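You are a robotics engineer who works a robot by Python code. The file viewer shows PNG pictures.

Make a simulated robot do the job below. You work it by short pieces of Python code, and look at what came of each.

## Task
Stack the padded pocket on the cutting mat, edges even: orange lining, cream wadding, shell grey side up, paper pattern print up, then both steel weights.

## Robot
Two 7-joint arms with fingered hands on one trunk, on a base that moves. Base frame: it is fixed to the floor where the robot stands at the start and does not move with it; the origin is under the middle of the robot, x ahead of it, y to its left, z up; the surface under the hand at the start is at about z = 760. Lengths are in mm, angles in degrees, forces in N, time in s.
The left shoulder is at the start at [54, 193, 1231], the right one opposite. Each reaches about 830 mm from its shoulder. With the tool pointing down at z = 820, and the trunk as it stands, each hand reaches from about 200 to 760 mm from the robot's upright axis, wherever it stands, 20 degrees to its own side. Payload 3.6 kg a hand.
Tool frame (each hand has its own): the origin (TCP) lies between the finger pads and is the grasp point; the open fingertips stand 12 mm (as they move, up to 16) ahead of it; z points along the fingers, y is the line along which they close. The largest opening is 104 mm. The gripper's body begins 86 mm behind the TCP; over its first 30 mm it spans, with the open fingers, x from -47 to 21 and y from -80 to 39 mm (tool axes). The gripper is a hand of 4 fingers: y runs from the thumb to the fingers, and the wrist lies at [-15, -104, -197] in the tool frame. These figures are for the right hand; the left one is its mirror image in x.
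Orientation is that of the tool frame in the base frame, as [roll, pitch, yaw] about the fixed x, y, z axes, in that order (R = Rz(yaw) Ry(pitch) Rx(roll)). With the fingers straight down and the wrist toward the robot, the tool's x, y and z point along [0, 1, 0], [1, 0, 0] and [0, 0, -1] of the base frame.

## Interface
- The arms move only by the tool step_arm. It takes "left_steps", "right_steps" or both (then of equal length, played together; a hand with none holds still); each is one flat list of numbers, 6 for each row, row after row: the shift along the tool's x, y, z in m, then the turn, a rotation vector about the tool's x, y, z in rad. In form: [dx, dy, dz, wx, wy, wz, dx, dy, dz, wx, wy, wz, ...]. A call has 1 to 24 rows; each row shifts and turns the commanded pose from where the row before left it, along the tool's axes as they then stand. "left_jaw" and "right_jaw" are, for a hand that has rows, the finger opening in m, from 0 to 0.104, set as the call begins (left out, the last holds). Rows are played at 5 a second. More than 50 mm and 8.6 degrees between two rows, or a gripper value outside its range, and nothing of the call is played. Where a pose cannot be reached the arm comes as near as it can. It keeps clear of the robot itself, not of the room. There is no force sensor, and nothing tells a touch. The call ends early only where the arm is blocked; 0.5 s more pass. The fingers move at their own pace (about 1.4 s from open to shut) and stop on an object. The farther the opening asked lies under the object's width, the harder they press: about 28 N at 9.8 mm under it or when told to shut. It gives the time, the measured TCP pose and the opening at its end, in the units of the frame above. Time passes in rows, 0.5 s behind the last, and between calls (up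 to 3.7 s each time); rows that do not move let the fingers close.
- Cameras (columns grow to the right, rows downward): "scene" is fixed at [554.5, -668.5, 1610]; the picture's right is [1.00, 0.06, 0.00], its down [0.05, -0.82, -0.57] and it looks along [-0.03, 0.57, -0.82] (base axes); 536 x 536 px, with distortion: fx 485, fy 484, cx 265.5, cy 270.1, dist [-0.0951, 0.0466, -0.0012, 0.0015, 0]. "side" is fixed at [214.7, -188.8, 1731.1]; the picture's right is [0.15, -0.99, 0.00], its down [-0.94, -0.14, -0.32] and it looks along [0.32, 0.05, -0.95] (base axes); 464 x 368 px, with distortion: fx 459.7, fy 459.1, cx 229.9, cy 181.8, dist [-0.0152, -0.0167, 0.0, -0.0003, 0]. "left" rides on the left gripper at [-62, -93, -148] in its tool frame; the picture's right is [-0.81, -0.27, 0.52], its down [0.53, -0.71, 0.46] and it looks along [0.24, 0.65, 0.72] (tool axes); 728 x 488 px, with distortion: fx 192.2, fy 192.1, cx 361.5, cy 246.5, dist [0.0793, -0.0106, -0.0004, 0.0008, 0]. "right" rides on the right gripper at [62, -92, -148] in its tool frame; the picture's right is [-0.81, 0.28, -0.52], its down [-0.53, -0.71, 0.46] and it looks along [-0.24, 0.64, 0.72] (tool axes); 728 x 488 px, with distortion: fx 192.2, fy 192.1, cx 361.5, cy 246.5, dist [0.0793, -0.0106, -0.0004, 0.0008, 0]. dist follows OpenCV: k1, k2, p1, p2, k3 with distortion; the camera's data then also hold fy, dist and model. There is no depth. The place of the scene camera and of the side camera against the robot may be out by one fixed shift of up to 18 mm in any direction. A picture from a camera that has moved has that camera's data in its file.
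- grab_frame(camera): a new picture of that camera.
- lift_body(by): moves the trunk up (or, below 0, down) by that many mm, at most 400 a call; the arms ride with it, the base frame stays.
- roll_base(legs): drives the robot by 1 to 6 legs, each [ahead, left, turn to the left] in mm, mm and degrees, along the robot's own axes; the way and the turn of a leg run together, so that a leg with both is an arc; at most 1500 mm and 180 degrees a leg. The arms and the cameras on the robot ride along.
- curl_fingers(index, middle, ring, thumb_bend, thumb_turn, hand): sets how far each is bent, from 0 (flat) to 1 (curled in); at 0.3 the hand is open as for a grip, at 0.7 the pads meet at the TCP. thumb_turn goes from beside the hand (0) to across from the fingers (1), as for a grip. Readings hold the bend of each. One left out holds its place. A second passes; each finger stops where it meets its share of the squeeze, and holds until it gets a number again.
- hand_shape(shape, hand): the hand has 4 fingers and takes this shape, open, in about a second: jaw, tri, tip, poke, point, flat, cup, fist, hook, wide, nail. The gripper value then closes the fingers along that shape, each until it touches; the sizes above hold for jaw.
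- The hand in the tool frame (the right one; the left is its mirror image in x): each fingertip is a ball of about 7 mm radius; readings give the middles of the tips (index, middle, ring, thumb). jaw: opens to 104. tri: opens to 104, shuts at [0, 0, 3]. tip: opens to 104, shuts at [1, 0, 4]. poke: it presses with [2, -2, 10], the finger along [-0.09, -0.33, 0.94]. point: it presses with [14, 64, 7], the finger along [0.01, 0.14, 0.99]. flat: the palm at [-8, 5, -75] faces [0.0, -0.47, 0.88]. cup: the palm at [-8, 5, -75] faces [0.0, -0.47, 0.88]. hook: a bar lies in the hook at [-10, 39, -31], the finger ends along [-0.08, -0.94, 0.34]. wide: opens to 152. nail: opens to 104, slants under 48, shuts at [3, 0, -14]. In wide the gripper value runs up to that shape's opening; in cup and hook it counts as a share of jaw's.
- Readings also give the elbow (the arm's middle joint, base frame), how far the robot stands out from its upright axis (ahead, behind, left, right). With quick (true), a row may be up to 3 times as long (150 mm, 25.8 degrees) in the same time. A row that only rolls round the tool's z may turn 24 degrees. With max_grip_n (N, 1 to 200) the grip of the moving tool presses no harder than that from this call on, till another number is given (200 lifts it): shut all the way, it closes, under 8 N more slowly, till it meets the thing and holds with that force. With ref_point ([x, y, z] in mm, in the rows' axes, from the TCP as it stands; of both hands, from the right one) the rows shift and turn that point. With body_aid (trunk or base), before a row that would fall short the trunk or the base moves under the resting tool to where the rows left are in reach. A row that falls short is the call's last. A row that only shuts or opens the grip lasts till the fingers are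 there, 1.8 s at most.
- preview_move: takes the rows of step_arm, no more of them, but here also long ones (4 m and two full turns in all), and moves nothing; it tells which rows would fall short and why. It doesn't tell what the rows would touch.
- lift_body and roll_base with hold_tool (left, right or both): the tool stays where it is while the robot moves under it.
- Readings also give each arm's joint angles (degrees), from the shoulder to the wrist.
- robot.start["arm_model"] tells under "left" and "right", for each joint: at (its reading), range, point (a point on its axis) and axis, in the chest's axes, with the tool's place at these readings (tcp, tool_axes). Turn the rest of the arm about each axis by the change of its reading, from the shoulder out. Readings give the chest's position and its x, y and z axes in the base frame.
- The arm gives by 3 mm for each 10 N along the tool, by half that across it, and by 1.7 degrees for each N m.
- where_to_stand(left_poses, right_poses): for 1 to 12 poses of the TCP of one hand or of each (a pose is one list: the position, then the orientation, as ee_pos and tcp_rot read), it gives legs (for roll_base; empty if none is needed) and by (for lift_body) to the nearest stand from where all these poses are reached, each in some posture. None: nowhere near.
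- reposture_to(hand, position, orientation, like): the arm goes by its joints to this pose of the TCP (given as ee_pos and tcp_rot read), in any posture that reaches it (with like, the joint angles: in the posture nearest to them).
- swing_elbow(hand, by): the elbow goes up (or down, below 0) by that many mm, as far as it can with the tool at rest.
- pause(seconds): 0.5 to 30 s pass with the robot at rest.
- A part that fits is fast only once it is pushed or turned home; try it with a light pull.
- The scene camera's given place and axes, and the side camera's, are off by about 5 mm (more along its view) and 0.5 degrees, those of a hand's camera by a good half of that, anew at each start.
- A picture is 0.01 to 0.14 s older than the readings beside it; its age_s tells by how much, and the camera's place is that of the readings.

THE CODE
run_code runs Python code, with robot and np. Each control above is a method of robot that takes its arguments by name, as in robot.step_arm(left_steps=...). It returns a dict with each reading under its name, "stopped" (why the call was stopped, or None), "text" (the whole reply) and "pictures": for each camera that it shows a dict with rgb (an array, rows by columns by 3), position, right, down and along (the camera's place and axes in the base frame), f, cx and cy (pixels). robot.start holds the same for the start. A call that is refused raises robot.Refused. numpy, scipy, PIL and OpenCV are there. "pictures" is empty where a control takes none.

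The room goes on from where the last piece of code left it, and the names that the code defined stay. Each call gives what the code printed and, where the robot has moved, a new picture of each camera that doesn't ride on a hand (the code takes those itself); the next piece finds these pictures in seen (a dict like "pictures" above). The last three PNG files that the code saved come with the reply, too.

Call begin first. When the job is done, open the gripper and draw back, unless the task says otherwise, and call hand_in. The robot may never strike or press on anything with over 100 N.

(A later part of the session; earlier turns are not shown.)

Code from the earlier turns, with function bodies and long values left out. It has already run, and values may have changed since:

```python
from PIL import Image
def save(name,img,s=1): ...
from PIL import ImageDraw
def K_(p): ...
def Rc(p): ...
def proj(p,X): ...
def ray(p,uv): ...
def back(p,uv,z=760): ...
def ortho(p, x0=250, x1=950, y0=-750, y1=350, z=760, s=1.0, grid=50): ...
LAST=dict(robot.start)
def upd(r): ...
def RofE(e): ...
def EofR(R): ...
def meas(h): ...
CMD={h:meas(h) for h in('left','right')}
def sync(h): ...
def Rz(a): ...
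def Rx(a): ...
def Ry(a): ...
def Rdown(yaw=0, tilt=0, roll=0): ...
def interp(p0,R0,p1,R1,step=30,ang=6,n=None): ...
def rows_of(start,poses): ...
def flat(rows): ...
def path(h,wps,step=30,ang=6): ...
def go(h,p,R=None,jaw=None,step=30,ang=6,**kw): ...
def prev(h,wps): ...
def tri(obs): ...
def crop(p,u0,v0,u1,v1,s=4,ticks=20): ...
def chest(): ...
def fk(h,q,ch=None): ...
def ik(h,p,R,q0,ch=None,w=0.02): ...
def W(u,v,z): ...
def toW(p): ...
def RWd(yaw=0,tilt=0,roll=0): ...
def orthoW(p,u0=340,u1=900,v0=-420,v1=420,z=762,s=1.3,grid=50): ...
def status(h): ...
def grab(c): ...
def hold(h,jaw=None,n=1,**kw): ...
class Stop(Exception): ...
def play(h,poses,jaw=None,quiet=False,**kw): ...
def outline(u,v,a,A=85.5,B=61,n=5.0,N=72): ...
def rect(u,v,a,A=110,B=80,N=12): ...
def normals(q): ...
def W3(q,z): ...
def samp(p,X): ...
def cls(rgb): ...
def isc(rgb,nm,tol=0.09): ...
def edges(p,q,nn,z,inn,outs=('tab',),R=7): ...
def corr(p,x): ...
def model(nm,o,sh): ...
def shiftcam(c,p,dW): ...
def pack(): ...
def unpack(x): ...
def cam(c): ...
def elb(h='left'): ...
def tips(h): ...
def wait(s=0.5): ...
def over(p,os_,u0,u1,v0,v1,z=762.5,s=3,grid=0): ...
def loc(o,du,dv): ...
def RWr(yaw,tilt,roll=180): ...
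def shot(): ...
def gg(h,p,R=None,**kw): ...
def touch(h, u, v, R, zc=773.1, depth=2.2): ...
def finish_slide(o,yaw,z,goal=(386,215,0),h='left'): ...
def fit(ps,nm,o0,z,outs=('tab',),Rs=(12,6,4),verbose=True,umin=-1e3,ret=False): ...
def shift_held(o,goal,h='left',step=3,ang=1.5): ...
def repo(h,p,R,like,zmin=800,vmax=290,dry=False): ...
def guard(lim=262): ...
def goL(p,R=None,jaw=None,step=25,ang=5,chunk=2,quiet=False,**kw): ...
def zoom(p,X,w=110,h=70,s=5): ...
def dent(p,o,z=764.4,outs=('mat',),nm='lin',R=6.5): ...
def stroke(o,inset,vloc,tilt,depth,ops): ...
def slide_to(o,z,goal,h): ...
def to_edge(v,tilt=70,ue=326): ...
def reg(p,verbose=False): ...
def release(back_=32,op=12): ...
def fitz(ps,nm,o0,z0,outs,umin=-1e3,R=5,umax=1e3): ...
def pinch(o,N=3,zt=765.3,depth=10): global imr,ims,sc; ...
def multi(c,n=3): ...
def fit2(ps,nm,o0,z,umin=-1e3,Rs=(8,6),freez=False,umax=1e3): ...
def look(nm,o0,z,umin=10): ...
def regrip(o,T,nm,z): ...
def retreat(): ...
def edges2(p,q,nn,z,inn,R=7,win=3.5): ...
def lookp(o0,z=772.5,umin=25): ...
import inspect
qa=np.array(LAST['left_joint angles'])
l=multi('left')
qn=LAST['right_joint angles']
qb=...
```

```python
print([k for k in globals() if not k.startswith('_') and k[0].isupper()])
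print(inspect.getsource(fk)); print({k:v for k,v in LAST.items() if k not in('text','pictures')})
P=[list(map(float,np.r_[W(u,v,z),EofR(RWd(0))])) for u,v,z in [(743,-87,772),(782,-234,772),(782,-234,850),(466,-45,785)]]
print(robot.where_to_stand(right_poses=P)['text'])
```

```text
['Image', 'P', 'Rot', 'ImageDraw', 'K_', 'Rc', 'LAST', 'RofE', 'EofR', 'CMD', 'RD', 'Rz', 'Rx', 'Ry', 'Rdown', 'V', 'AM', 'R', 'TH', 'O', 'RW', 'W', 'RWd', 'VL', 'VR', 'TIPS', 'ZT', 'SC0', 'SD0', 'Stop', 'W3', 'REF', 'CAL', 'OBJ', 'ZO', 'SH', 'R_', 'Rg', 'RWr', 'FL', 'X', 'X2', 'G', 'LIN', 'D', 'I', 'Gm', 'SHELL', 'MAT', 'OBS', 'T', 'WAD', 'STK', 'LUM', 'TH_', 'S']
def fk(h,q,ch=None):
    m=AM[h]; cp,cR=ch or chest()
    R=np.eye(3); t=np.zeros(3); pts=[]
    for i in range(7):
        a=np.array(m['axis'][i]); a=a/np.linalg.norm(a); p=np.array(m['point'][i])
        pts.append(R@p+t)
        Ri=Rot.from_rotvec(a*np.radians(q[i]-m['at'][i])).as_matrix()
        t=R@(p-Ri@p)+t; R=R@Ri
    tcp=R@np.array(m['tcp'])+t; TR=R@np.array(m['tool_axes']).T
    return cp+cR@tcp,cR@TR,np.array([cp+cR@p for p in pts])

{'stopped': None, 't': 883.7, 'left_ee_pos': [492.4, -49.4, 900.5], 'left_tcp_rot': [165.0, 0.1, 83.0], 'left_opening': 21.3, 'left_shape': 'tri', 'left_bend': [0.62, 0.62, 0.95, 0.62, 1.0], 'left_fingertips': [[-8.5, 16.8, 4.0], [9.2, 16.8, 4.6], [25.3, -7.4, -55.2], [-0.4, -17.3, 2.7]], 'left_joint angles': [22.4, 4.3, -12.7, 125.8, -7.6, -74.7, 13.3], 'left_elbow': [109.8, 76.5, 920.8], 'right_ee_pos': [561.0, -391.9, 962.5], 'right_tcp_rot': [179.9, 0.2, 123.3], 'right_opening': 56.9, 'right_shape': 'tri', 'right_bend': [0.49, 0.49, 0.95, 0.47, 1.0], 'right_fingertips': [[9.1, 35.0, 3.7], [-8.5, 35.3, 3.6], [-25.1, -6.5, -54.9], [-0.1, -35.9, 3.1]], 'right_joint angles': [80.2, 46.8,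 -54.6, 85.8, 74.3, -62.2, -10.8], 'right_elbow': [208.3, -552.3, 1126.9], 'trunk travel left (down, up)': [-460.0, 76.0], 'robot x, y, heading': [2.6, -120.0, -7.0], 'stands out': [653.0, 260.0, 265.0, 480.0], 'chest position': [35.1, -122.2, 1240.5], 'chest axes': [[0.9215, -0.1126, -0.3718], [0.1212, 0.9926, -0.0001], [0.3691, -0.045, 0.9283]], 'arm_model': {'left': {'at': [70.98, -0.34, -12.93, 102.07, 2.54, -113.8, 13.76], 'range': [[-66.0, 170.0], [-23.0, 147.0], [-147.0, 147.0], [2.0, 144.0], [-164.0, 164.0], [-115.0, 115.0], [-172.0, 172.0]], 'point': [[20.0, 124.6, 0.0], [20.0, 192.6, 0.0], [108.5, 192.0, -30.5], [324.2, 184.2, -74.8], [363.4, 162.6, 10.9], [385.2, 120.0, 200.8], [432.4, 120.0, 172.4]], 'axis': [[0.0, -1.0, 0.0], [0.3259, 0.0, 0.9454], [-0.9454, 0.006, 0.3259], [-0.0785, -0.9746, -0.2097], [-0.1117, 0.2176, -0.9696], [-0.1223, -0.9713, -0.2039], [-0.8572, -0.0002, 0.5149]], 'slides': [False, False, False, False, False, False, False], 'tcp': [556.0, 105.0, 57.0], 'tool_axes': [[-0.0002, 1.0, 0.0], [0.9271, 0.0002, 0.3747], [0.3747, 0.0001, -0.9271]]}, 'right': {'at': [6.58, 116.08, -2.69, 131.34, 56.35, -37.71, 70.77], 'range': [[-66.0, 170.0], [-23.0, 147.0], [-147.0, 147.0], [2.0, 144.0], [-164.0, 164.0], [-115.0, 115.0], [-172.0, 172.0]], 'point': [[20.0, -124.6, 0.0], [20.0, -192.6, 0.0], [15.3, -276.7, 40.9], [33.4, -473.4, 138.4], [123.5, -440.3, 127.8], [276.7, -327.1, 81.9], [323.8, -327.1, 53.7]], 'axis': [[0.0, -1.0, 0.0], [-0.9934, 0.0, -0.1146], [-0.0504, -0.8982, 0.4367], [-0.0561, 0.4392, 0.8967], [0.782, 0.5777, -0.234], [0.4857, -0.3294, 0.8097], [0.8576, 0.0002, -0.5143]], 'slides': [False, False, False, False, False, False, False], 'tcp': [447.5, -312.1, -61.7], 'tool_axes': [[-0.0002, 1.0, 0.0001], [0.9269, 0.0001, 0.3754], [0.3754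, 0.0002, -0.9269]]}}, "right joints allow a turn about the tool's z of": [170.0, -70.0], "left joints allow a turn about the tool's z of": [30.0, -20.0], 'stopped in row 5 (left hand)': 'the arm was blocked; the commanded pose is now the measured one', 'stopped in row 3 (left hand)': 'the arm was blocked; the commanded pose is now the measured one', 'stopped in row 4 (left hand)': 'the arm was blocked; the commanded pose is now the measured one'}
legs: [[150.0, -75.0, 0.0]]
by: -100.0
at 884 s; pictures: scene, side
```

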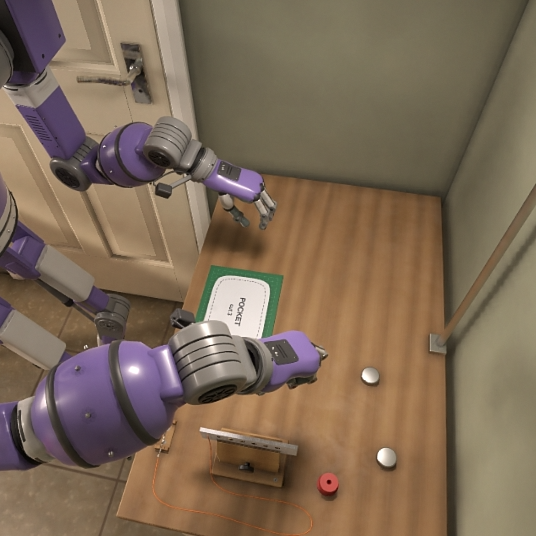

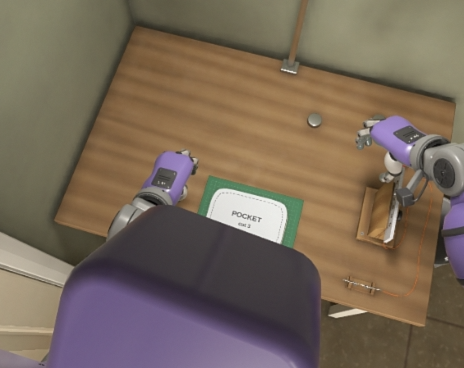

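```python
goL(W(540,130,900),RWd(0,15))
for i in range(3):
    r=upd(robot.lift_body(by=-50,hold_tool='both'))
    if r['stopped']: print(r['text']); break
    status('left'); status('right'); print(toW(np.array(LAST['chest position'])).round(), LAST['chest axes'][0])
    guard(250)
for (u,v) in [(743,-87),(782,-234)]:
    for yaw in (0,20):
        for tilt in (0,10):
            qb,e,ae,el=ik('right',W(u,v,773),RWd(yaw,tilt),LAST['right_joint angles'])
            print(u,v,yaw,tilt,np.round(qb),e,ae,np.round(toW(el)))
```

```text
left W [540.  129.6 900.1] err [ 0.  -0.4  0.1] aerr [ 0.1 -0.  -0. ] open 21.3 elbowW [148. 250. 940.] q [ 35.  12. -19. 113.  -3. -73.  23.] t 885.2
left W [539.9 129.9 901.3] err [-0.1 -0.1  1.3] aerr [ 0.1 -0.1 -0. ] open 21.3 elbowW [180. 250. 895.] q [ 44.  12. -18. 122.  -1. -85.  21.] t 886.7
right W [ 590.4 -201.7  964.1] err [ 0.4 -1.7  4.1] aerr [-0.  -0.3  0.3] open 56.9 elbowW [ 273. -413. 1088.] q [ 90.  49. -52.  92.  76. -69.  -6.] t 886.7
[  51.    0. 1188.] [0.8815, -0.1076, -0.4597]
left W [539.7 129.9 901.1] err [-0.3 -0.1  1.1] aerr [ 0.1 -0.1 -0. ] open 21.3 elbowW [217. 242. 851.] q [ 53.  11. -17. 127.   0. -95.  20.] t 888.2
right W [ 590.3 -201.9  964. ] err [ 0.3 -1.9  4. ] aerr [-0.1 -0.2  0.3] open 56.9 elbowW [ 287. -416. 1057.] q [ 98.  50. -50.  94.  78. -75.  -4.] t 888.2
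[  61.    3. 1137.] [0.8505, -0.1039, -0.5156]
left W [539.5 129.9 900.9] err [-0.5 -0.1  0.9] aerr [ 0.1 -0.1 -0. ] open 21.3 elbowW [257. 236. 824.] q [  62.    9.  -16.  130.    2. -105.   18.] t 889.7
right W [ 590.3 -201.8  963.9] err [ 0.3 -1.8  3.9] aerr [-0.1 -0.2  0.3] open 56.9 elbowW [ 302. -416. 1027.] q [105.  49. -47.  95.  80. -81.  -2.] t 889.7
[  69.    0. 1093.] [0.8255, -0.1008, -0.5554]
743 -87 0 0 [102.  12. -64.  48.  39. -60.  37.] 0.0 0.0 [ 379. -231.  979.]
743 -87 0 10 [ 94.  16. -58.  62.  24. -58.  45.] 0.0 0.0 [ 360. -255.  944.]
743 -87 20 0 [103.  13. -62.  44.  55. -54.   7.] 0.0 0.0 [ 379. -239.  983.]
743 -87 20 10 [ 95.  19. -57.  59.  45. -47.  14.] 0.0 0.0 [ 358. -272.  949.]
782 -234 0 0 [110.  10. -62.  12.  62. -45.   0.] 1.2 0.3 [ 392. -223. 1023.]
782 -234 0 10 [ 99.  24. -57.  44.  43. -44.  21.] 0.0 0.0 [ 360. -296.  972.]
782 -234 20 0 [110.  13. -52.  11.  72. -47. -31.] 9.5 2.5 [ 390. -238. 1023.]
782 -234 20 10 [102.  20. -51.  28.  74. -42. -28.] 0.1 0.0 [ 372. -280.  989.]
at 890 s; pictures: scene, side
```

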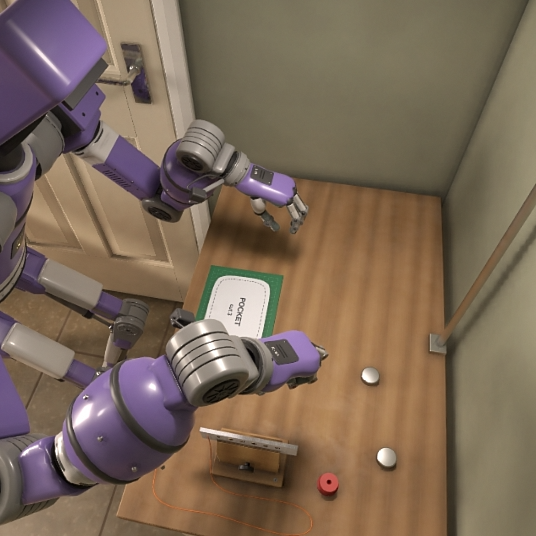

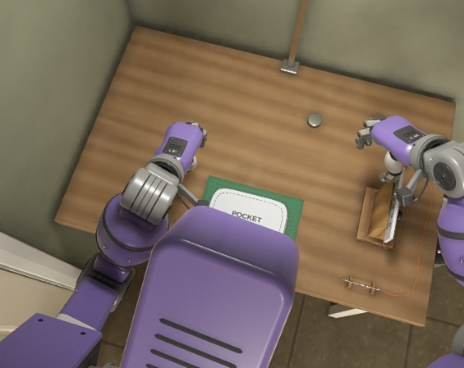

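```python
sync('left'); sync('right')
go('right',W(660,-130,930),RWd(20,3),step=25)
go('right',W(720,-100,860),RWd(5,3),step=25)
r1=multi('right'); sc=multi('scene'); sd=multi('side'); l=multi('left')
save('a.png',r1['rgb'],1.5)
save('b.png',np.hstack([orthoW(x,690,830,-280,-40,z=774,s=2.5,grid=20) for x in (r1,l)]))
```

```text
right W [ 659.9 -130.   927.9] err [-0.1  0.  -2.1] aerr [-0.1 -0.  -0. ] open 56.9 elbowW [ 349. -348. 1009.] q [106.  35. -54.  87.  57. -77.  23.] t 891.2
right W [ 720.8 -100.5  857.9] err [ 0.8 -0.5 -2.1] aerr [-0.2  0.3  0.1] open 56.6 elbowW [ 373. -279.  993.] q [104.  21. -59.  69.  41. -71.  35.] t 892.5
at 892 s; pictures: scene, side, a.png, b.png
```

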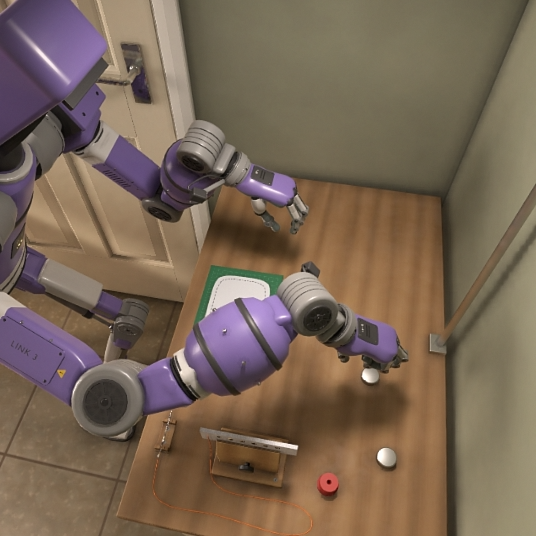

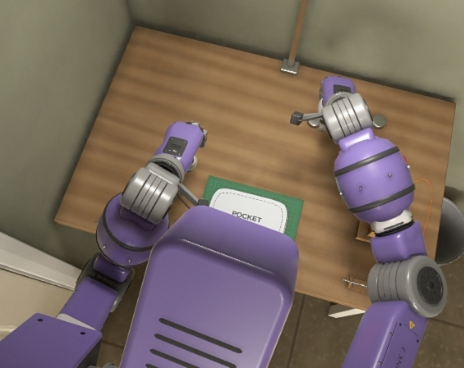

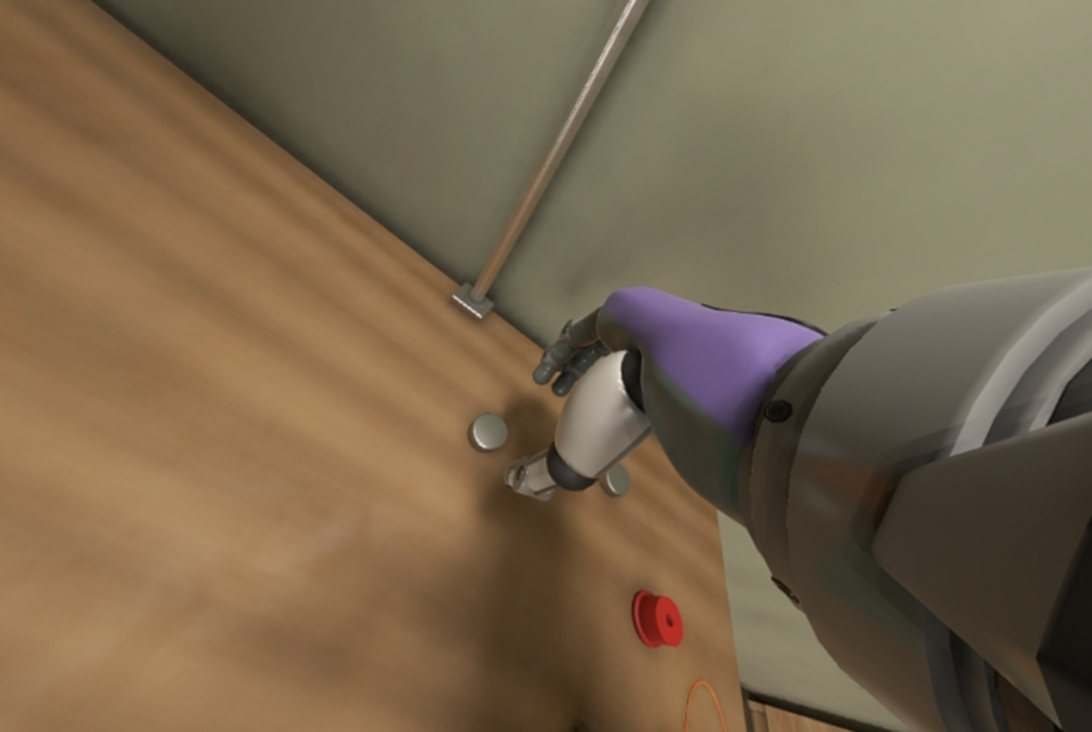

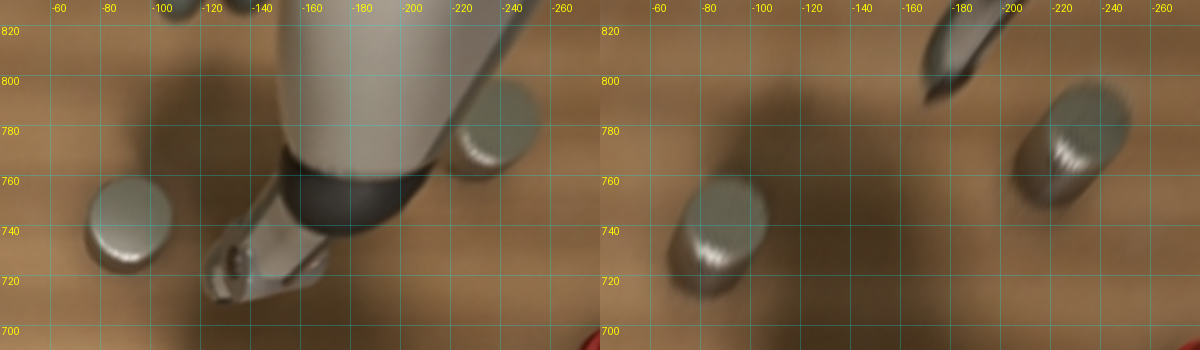

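```python
def cyl(p,c,r=17,z0=761.7,z1=773.7,half=22,s=12):
    uv=proj(p,np.array([W(c[0],c[1],(z0+z1)/2)]))[0]; u0,v0=int(uv[0])-half,int(uv[1])-half
    im=Image.fromarray(crop(p,u0,v0,u0+2*half,v0+2*half,s,0)); d=ImageDraw.Draw(im)
    for z,col in((z0,(0,255,255)),(z1,(255,0,0))):
        for a in np.linspace(0,2*np.pi,28,endpoint=False):
            q=proj(p,np.array([W(c[0]+r*np.cos(a),c[1]+r*np.sin(a),z)]))[0]
            x,y=(q[0]-u0+.5)*s,(q[1]-v0+.5)*s; d.ellipse([x-1.5,y-1.5,x+1.5,y+1.5],fill=col)
    return np.array(im)
lr=reg(l,True)
save('a.png',np.vstack([np.hstack([cyl(x,c,s=9) for x in (r1,lr,sc)]) for c in [(743,-91.5),(782,-237)]]))
```

```text
reg [-0.56 -0.27  0.33 -0.05  0.03 -0.03] sides [21 19  0  0] rms 0.07
at 892 s; pictures: a.png
```

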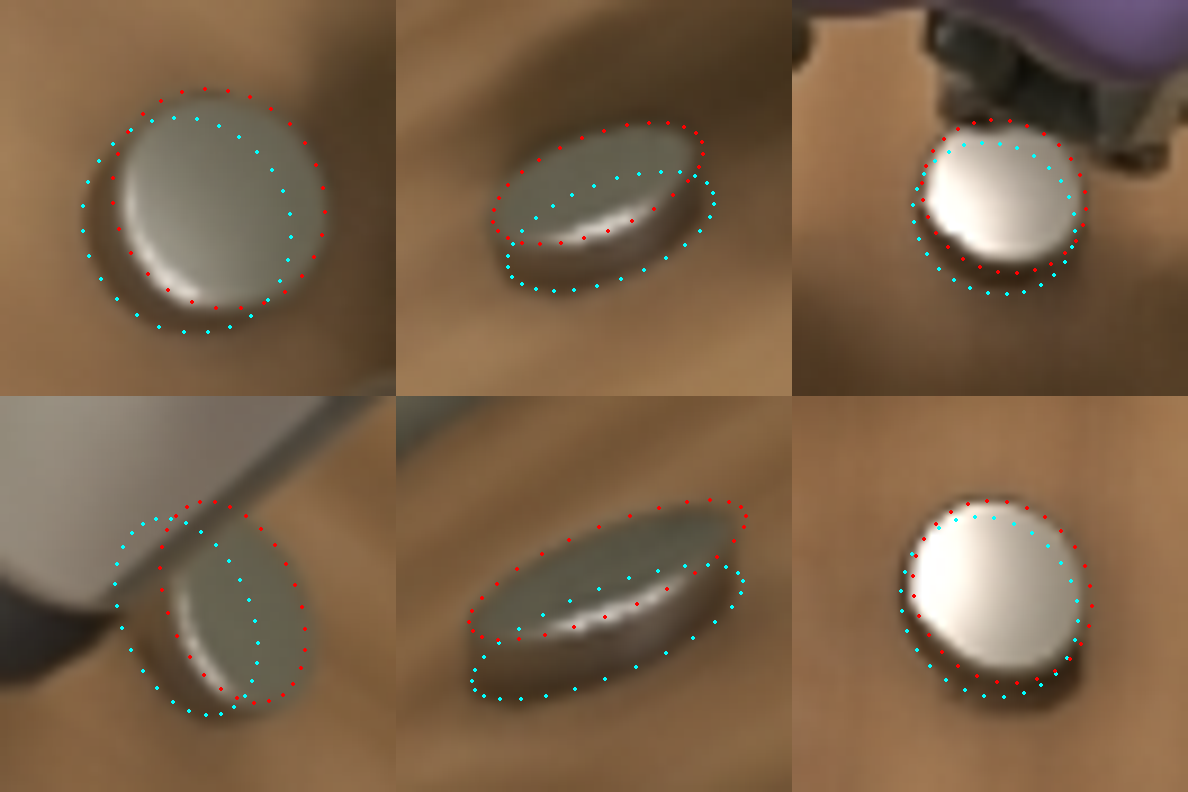

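```python
for (u,v) in [(466,42),(466,-42)]:
    for yaw in (0,20,40,60):
        for tilt in (2,):
            qb,e,ae,el=ik('right',W(u,v,783),RWd(yaw,tilt),[105,49,-47,95,80,-81,-2])
            a,S,pts=fk('right',qb)
            print(u,v,yaw,tilt,np.round(qb),e,ae,np.round(toW(el)),np.round(toW(pts[5])))
for yaw in(0,10):
  for tilt in (2,4,6):
    qb,e,ae,el=ik('right',W(782,-237,774),RWd(yaw,tilt),LAST['right_joint angles']); a,S,pts=fk('right',qb)
    print(yaw,tilt,np.round(qb),e,ae,np.round(toW(el)),np.round(toW(pts[5])))
```

```text
466 42 0 2 [  80.   14.  -69.  117.   13. -106.   73.] 0.0 0.0 [ 318. -242.  877.] [355.  27. 977.]
466 42 20 2 [ 79.  20. -65. 120.  21. -92.  55.] 0.0 0.0 [ 309. -276.  879.] [367. -10. 976.]
466 42 40 2 [ 80.  26. -63. 119.  34. -79.  35.] 0.0 0.0 [ 306. -304.  889.] [390. -41. 976.]
466 42 60 2 [ 84.  29. -63. 114.  51. -68.  12.] 0.0 0.0 [ 313. -320.  908.] [423. -62. 977.]
466 -42 0 2 [  75.   29.  -61.  127.   16. -102.   68.] 0.0 0.0 [ 285. -320.  877.] [355. -57. 976.]
466 -42 20 2 [ 74.  35. -58. 128.  26. -87.  50.] 0.0 0.0 [ 272. -352.  887.] [366. -94. 976.]
466 -42 40 2 [ 76.  41. -57. 125.  41. -73.  29.] 0.0 0.0 [ 268. -377.  906.] [ 391. -125.  977.]
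466 -42 60 2 [ 81.  44. -59. 119.  60. -64.   4.] 0.0 0.0 [ 274. -388.  927.] [ 424. -146.  977.]
0 2 [106.  15. -53.  24.  50. -47.   6.] 0.1 0.0 [ 383. -250. 1004.] [ 671. -252.  967.]
0 4 [104.  18. -54.  31.  49. -47.  11.] 0.0 0.0 [ 376. -267.  992.] [ 664. -252.  964.]
0 6 [102.  21. -56.  37.  47. -46.  14.] 0.0 0.0 [ 371. -279.  985.] [ 657. -252.  959.]
10 2 [109.  12. -45.  12.  58. -45. -18.] 1.6 0.4 [ 390. -234. 1021.] [ 672. -271.  967.]
10 4 [105.  16. -48.  22.  58. -46. -12.] 0.1 0.0 [ 382. -255. 1002.] [ 668. -272.  964.]
10 6 [102.  19. -50.  30.  57. -45.  -8.] 0.0 0.0 [ 374. -272.  990.] [ 662. -273.  959.]
at 892 s; pictures: none, as the robot has not moved
```

```python
def servo(h,tg,R=None,n=2,tol=0.6,step=4):
    # aim so that the measured TCP comes to tg (W frame)
    tg=np.array(tg,float)
    for _ in range(n):
        e=toW(meas(h)[0])-tg
        if np.abs(e).max()<tol: break
        go(h,W(*(toW(CMD[h][0])-e)),R,step=step,quiet=True)
    print(' at',toW(meas(h)[0]).round(1),'tips z',tips(h)[[0,1,3],2].round(1))
Rw=RWd(5,2)
go('right',W(742.3,-91.5,810),Rw,jaw=48,step=20)
go('right',W(742.3,-91.5,790),step=8); servo('right',(742.3,-91.5,790))
r1=multi('right'); l=multi('left')
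save('a.png',np.hstack([cyl(x,(743,-91.5),half=45,s=6) for x in (r1,l)]))
print(tips('right').round(1))
```

```text
right W [741.7 -93.7 809.2] err [-0.6 -2.2 -0.8] aerr [-0.3 -0.1  0. ] open 47.9 elbowW [ 375. -253.  984.] q [103.  16. -61.  56.  41. -62.  32.] t 893.5
right W [742.7 -92.3 788.4] err [ 0.4 -0.8 -1.6] aerr [-0.3 -0.1  0. ] open 48.4 elbowW [ 375. -249.  974.] q [101.  15. -62.  54.  40. -60.  32.] t 894.6
 at [742.1 -92.3 791.8] tips z [789.2 789.3 788.1]
[[ 772.2  -80.2  789.2]
 [ 774.7  -98.1  789.3]
 [ 735.7 -117.9  846.5]
 [ 711.   -95.1  788.1]]
at 896 s; pictures: scene, side, a.png
```

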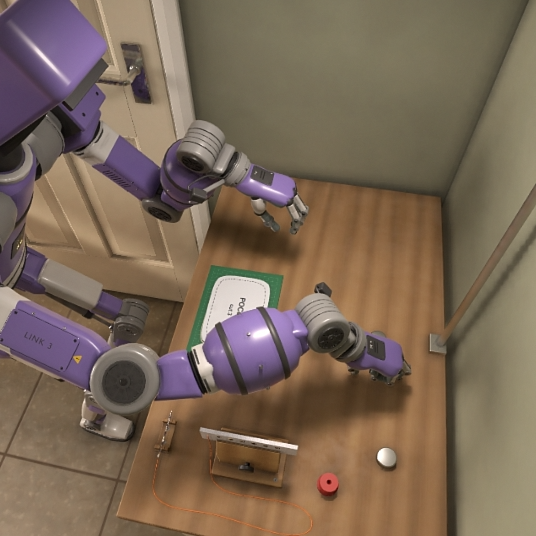

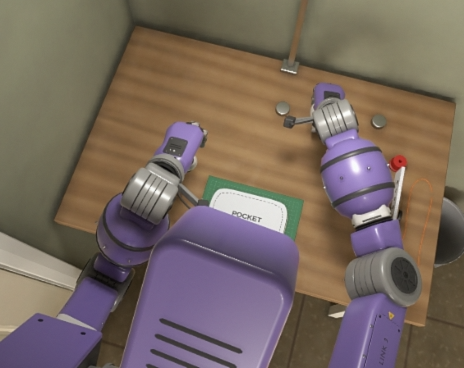

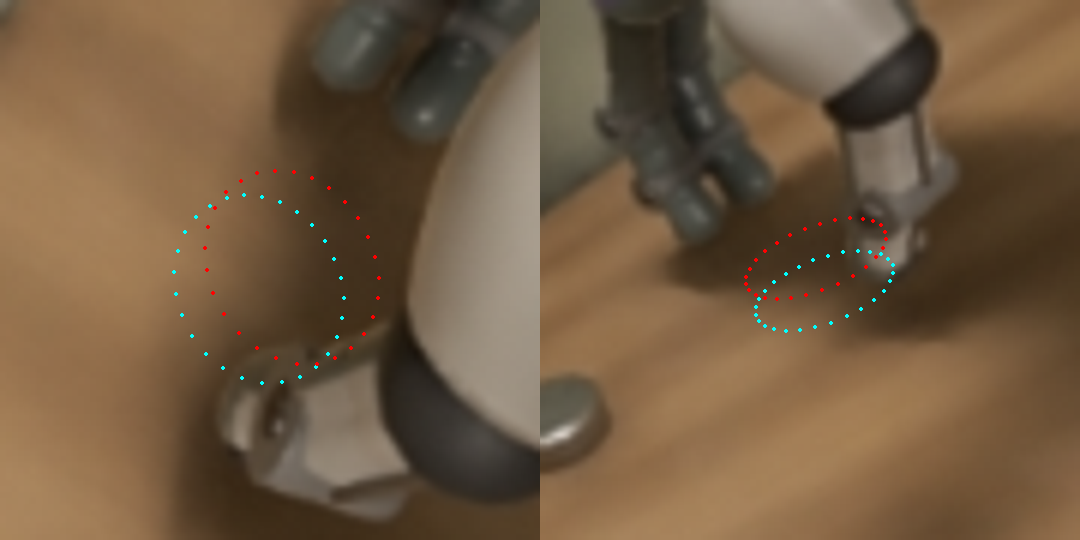

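```python
go('right',W(742.3,-91.5,840),step=15)
r1=multi('right'); l=multi('left'); sc=multi('scene'); sd=multi('side')
save('a.png',r1['rgb'],1.5); save('c.png',l['rgb'],1.5)
save('b.png',np.hstack([orthoW(x,690,830,-120,40,z=773.7,s=2.6,grid=20) for x in (r1,l,sd)]))
```

```text
right W [742.5 -91.  837.9] err [ 0.2  0.5 -2.1] aerr [-0.2 -0.2  0. ] open 48.4 elbowW [ 379. -254.  996.] q [105.  16. -60.  58.  41. -66.  32.] t 897.1
at 897 s; pictures: scene, side, a.png, c.png, b.png
```

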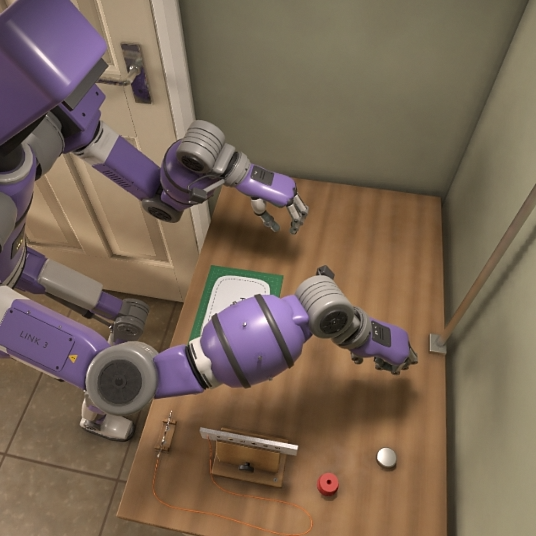

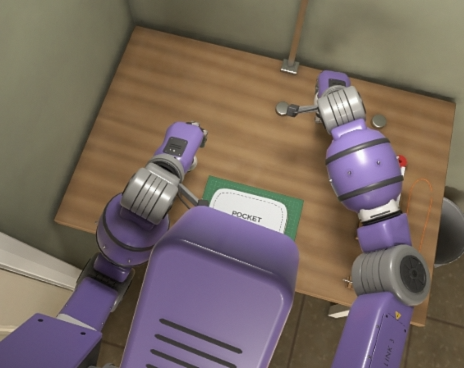

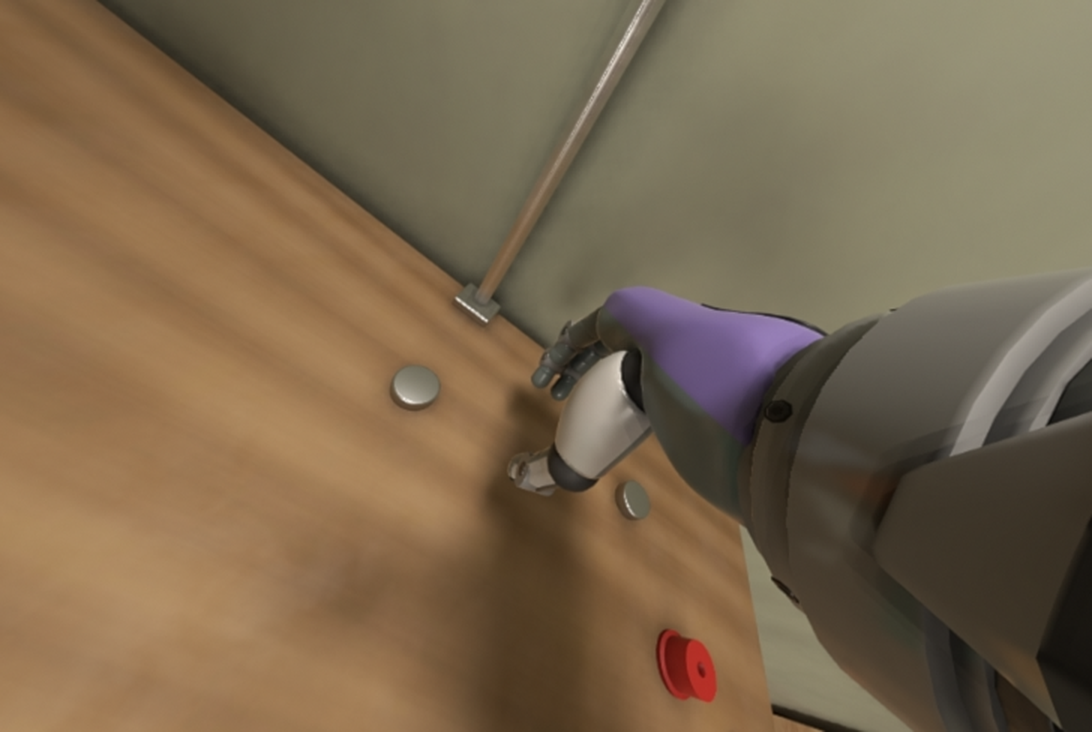

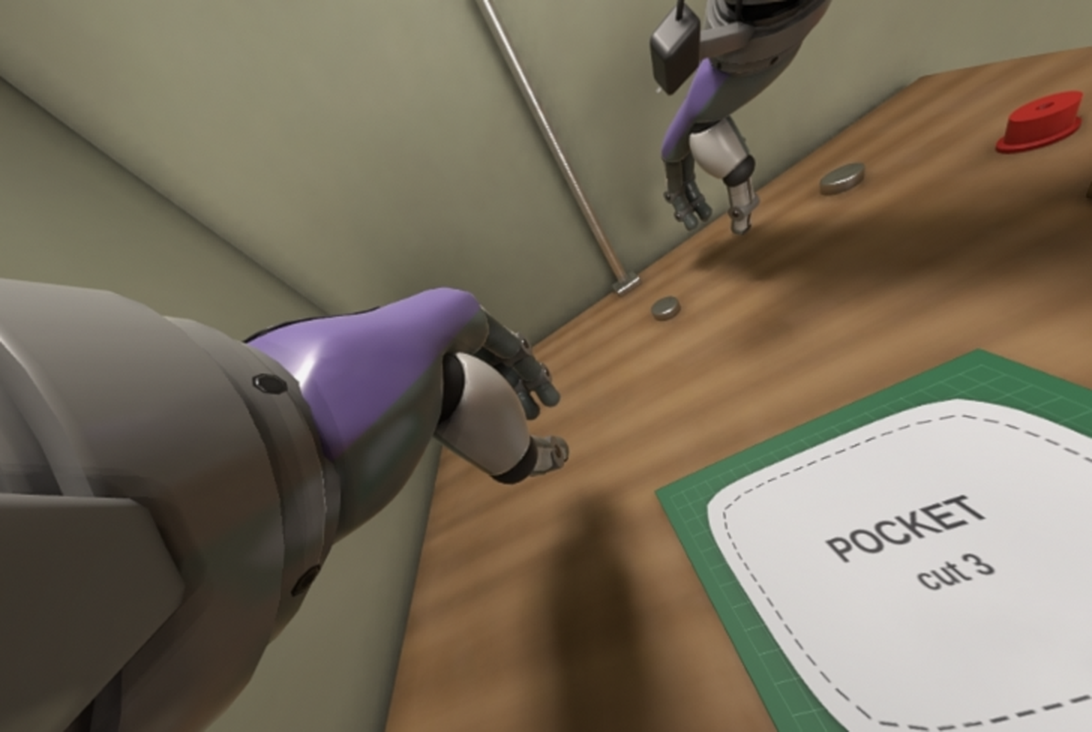

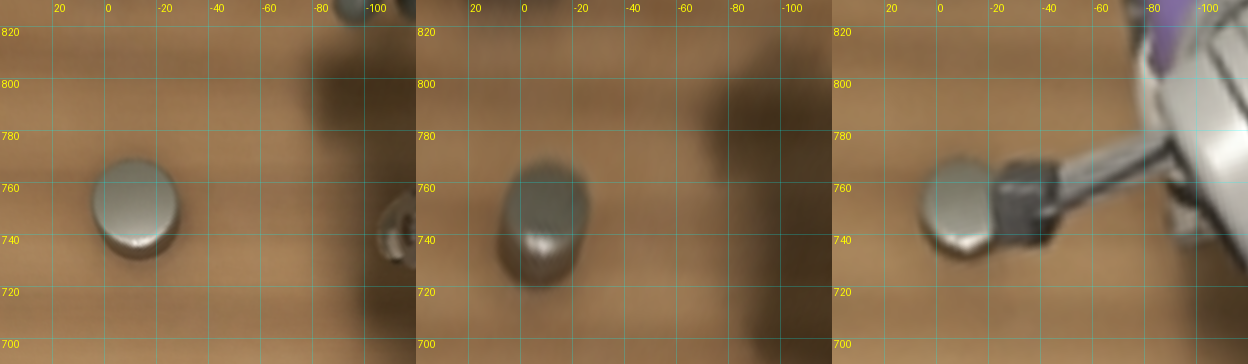

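```python
Rw=RWd(15,2)
print(ik('right',W(751.5,-11,774),Rw,LAST['right_joint angles']))
go('right',W(751.3,-11,825),Rw,step=20)
go('right',W(751.3,-11,790),step=10)
r1=multi('right'); l=multi('left')
save('a.png',np.hstack([cyl(x,(752,-11),half=45,s=6) for x in (r1,l)]))
print(tips('right').round(1))
```

```text
(array([104. ,   1. , -60.5,  34.8,  44.2, -51.4,  17.9]), np.float64(0.0), np.float64(0.0), array([ 361., -338.,  989.]))
right W [750.5 -11.4 823.2] err [-0.8 -0.4 -1.8] aerr [-0.2  0.4 -0.1] open 48.4 elbowW [ 391. -181. 1007.] q [107.   3. -59.  40.  44. -58.  19.] t 898.6
right W [751.1 -10.3 787.6] err [-0.2  0.7 -2.4] aerr [-0.1  0.2 -0.3] open 48.4 elbowW [ 386. -177.  995.] q [105.   1. -59.  36.  43. -54.  18.] t 899.8
[[778.7   6.6 784.8]
 [784.2 -10.6 784.9]
 [749.5 -36.6 842.3]
 [720.9 -18.4 784.1]]
at 900 s; pictures: scene, side, a.png
```

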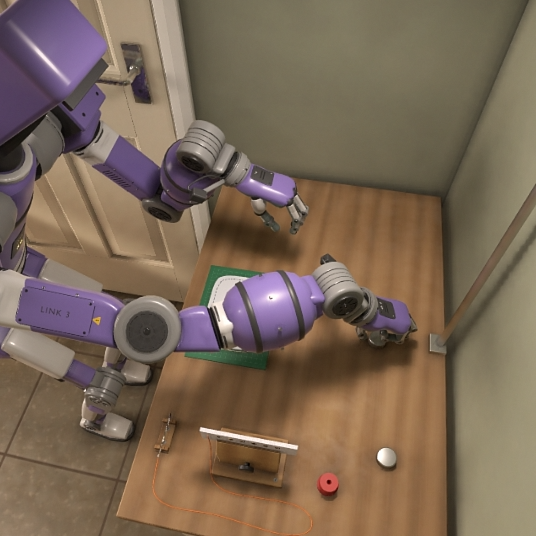

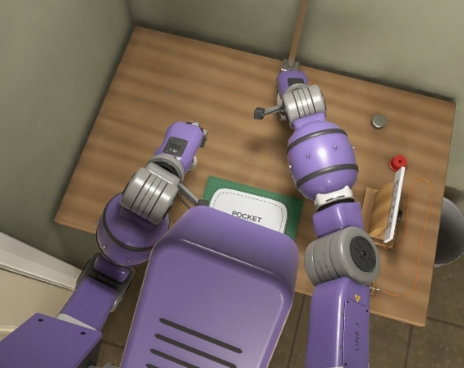

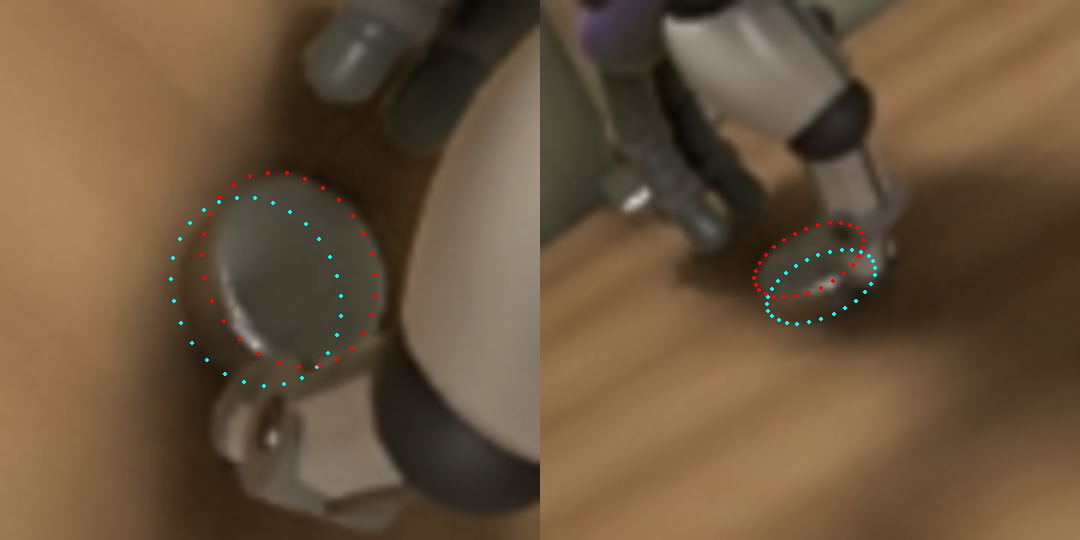

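```python
go('right',W(751.6,-12.5,781),step=5)
e=toW(meas('right')[0])[2]-781
go('right',W(751.6,-12.5,773.8-e),step=4); print(tips('right').round(1))
hold('right',0,6,max_grip_n=8); status('right'); print(tips('right').round(1))
r1=multi('right'); l=multi('left')
save('a.png',np.hstack([cyl(x,(752.3,-12.3),half=45,s=6) for x in (r1,l)]))
```

```text
right W [752.4 -11.4 778.8] err [ 0.8  1.1 -2.2] aerr [-0.2  0.3 -0.3] open 48.4 elbowW [ 387. -174.  991.] q [104.   1. -59.  35.  43. -53.  18.] t 900.5
right W [752.1 -12.8 774.7] err [ 0.5 -0.3 -1.3] aerr [-0.1  0.2 -0.1] open 48.4 elbowW [ 382. -172.  987.] q [104.   1. -59.  34.  43. -52.  17.] t 901.3
[[779.6   4.2 771.9]
 [785.2 -13.  772. ]
 [750.6 -39.2 829.4]
 [721.9 -21.  771.2]]
right W [752.2 -12.9 775.1] err [ 0.6 -0.4 -0.9] aerr [-0.1  0.2 -0.1] open 26.9 elbowW [ 382. -172.  987.] q [104.   1. -59.  34.  43. -52.  17.] t 903.8
[[768.2   1.1 772.1]
 [772.  -16.7 771.5]
 [751.7 -38.9 839.9]
 [730.1 -17.9 771.2]]
at 904 s; pictures: scene, side, a.png
```

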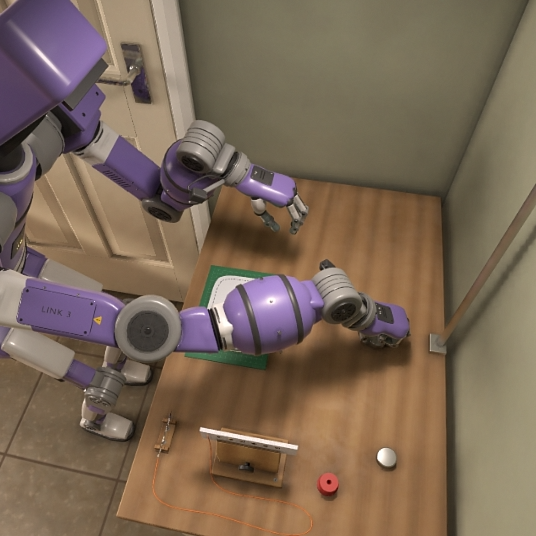

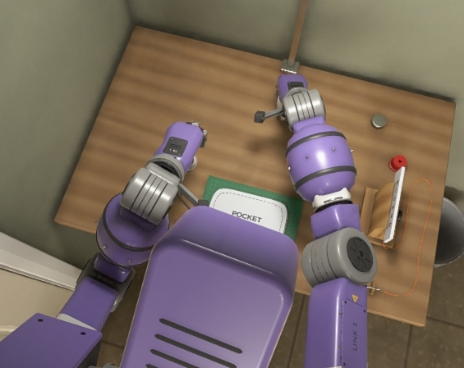

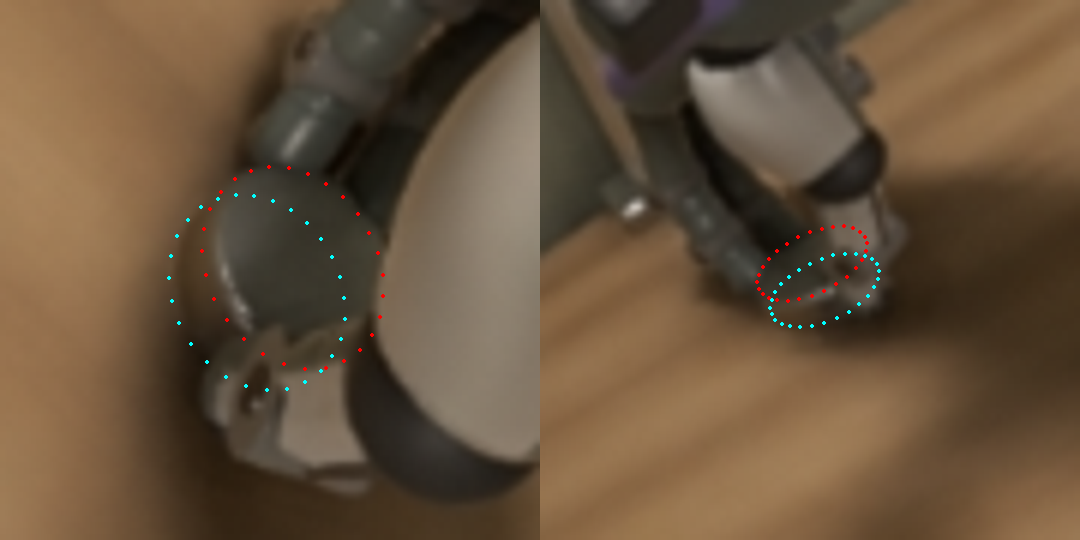

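```python
c=toW(CMD['right'][0]); zg=toW(meas('right')[0])[2]; off=np.array([751,-12.3,761.7])-toW(meas('right')[0])
go('right',W(c[0],c[1],c[2]+14),step=4); hold('right',None,3); status('right')
m=toW(meas('right')[0]); print(tips('right').round(1))
r1=multi('right'); l=multi('left')
w=m+off
save('a.png',np.hstack([cyl(x,w[:2],z0=w[2],z1=w[2]+12,half=45,s=6) for x in (r1,l)]))
```

```text
right W [752.2 -12.4 789.2] err [ 0.6  0.1 -0.8] aerr [-0.1  0.2 -0.1] open 23.5 elbowW [ 388. -179.  995.] q [106.   2. -62.  37.  46. -53.  19.] t 905.1
right W [752.3 -12.8 789. ] err [ 0.7 -0.3 -1. ] aerr [-0.1  0.2 -0.1] open 23.5 elbowW [ 388. -179.  995.] q [106.   2. -62.  37.  46. -53.  19.] t 905.7
[[768.3   1.2 786. ]
 [772.3 -17.9 785.8]
 [751.7 -39.3 854. ]
 [730.2 -17.8 785.1]]
at 906 s; pictures: scene, side, a.png
```

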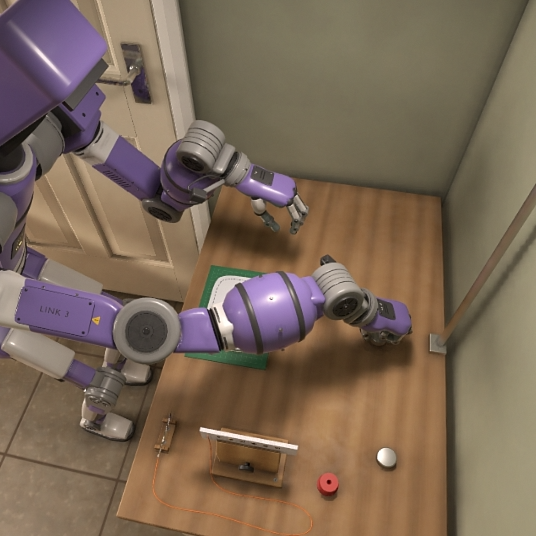

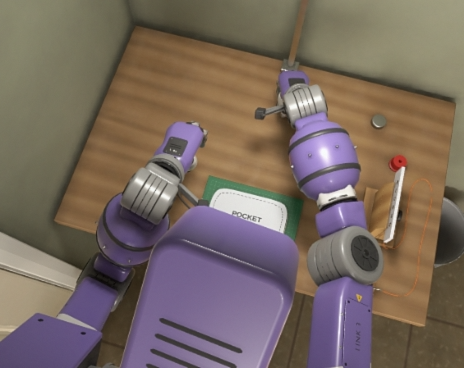

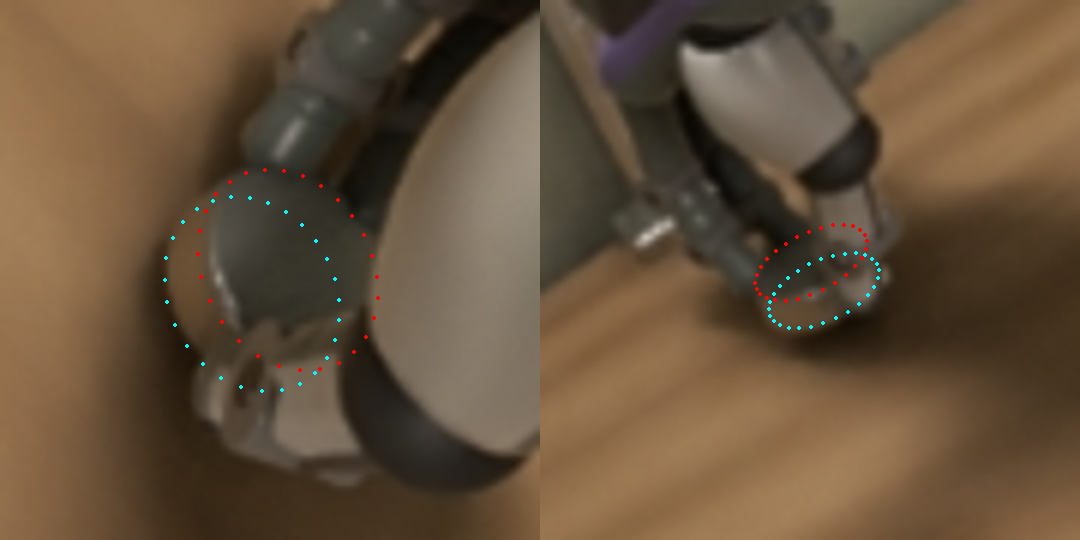

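```python
go('left',W(545,185,930),RWd(-5,15),step=20)
status('right'); print(tips('right').round(1)[[0,1,3]]-toW(meas('right')[0]).round(1))
go('right',W(680,-10,800),RWd(22,2),step=15)
go('right',W(600,0,805),RWd(32,2),step=15)
print(tips('right').round(1)[[0,1,3]]-toW(meas('right')[0]).round(1))
r1=multi('right'); l=multi('left')
m=toW(meas('right')[0]); w=m+off
save('a.png',np.hstack([cyl(x,w[:2],z0=w[2],z1=w[2]+12,half=45,s=6) for x in (r1,l)])); save('b.png',l['rgb'],1.5)
```

```text
left W [545.5 182.6 928.1] err [ 0.5 -2.4 -1.9] aerr [ 0.1 -0.1  0.1] open 21.3 elbowW [269. 280. 842.] q [  66.   17.   -6.  129.   18. -105.   14.] t 907.0
right W [752.3 -12.8 789. ] err [ 0.7 -0.3 -1. ] aerr [-0.1  0.2 -0.1] open 23.7 elbowW [ 388. -175.  994.] q [106.   2. -62.  37.  46. -53.  19.] t 907.0
[[ 16.   14.   -3. ]
 [ 20.   -5.1  -3.2]
 [-22.1  -5.   -3.9]]
right W [680.5  -9.7 798.6] err [ 0.5  0.3 -1.4] aerr [-0.1 -0.2 -0.3] open 24.7 elbowW [ 370. -255.  961.] q [ 98.  17. -63.  72.  43. -64.  28.] t 908.6
right W [599.4   1.6 804.2] err [-0.6  1.6 -0.8] aerr [-0.  -0.1  0. ] open 24.1 elbowW [ 347. -304.  945.] q [ 94.  25. -64.  94.  45. -68.  29.] t 910.5
[[ 10.9  15.   -3. ]
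 [ 19.4   2.8  -3.4]
 [-20.  -12.3  -3.1]]
at 910 s; pictures: scene, side, a.png, b.png
```

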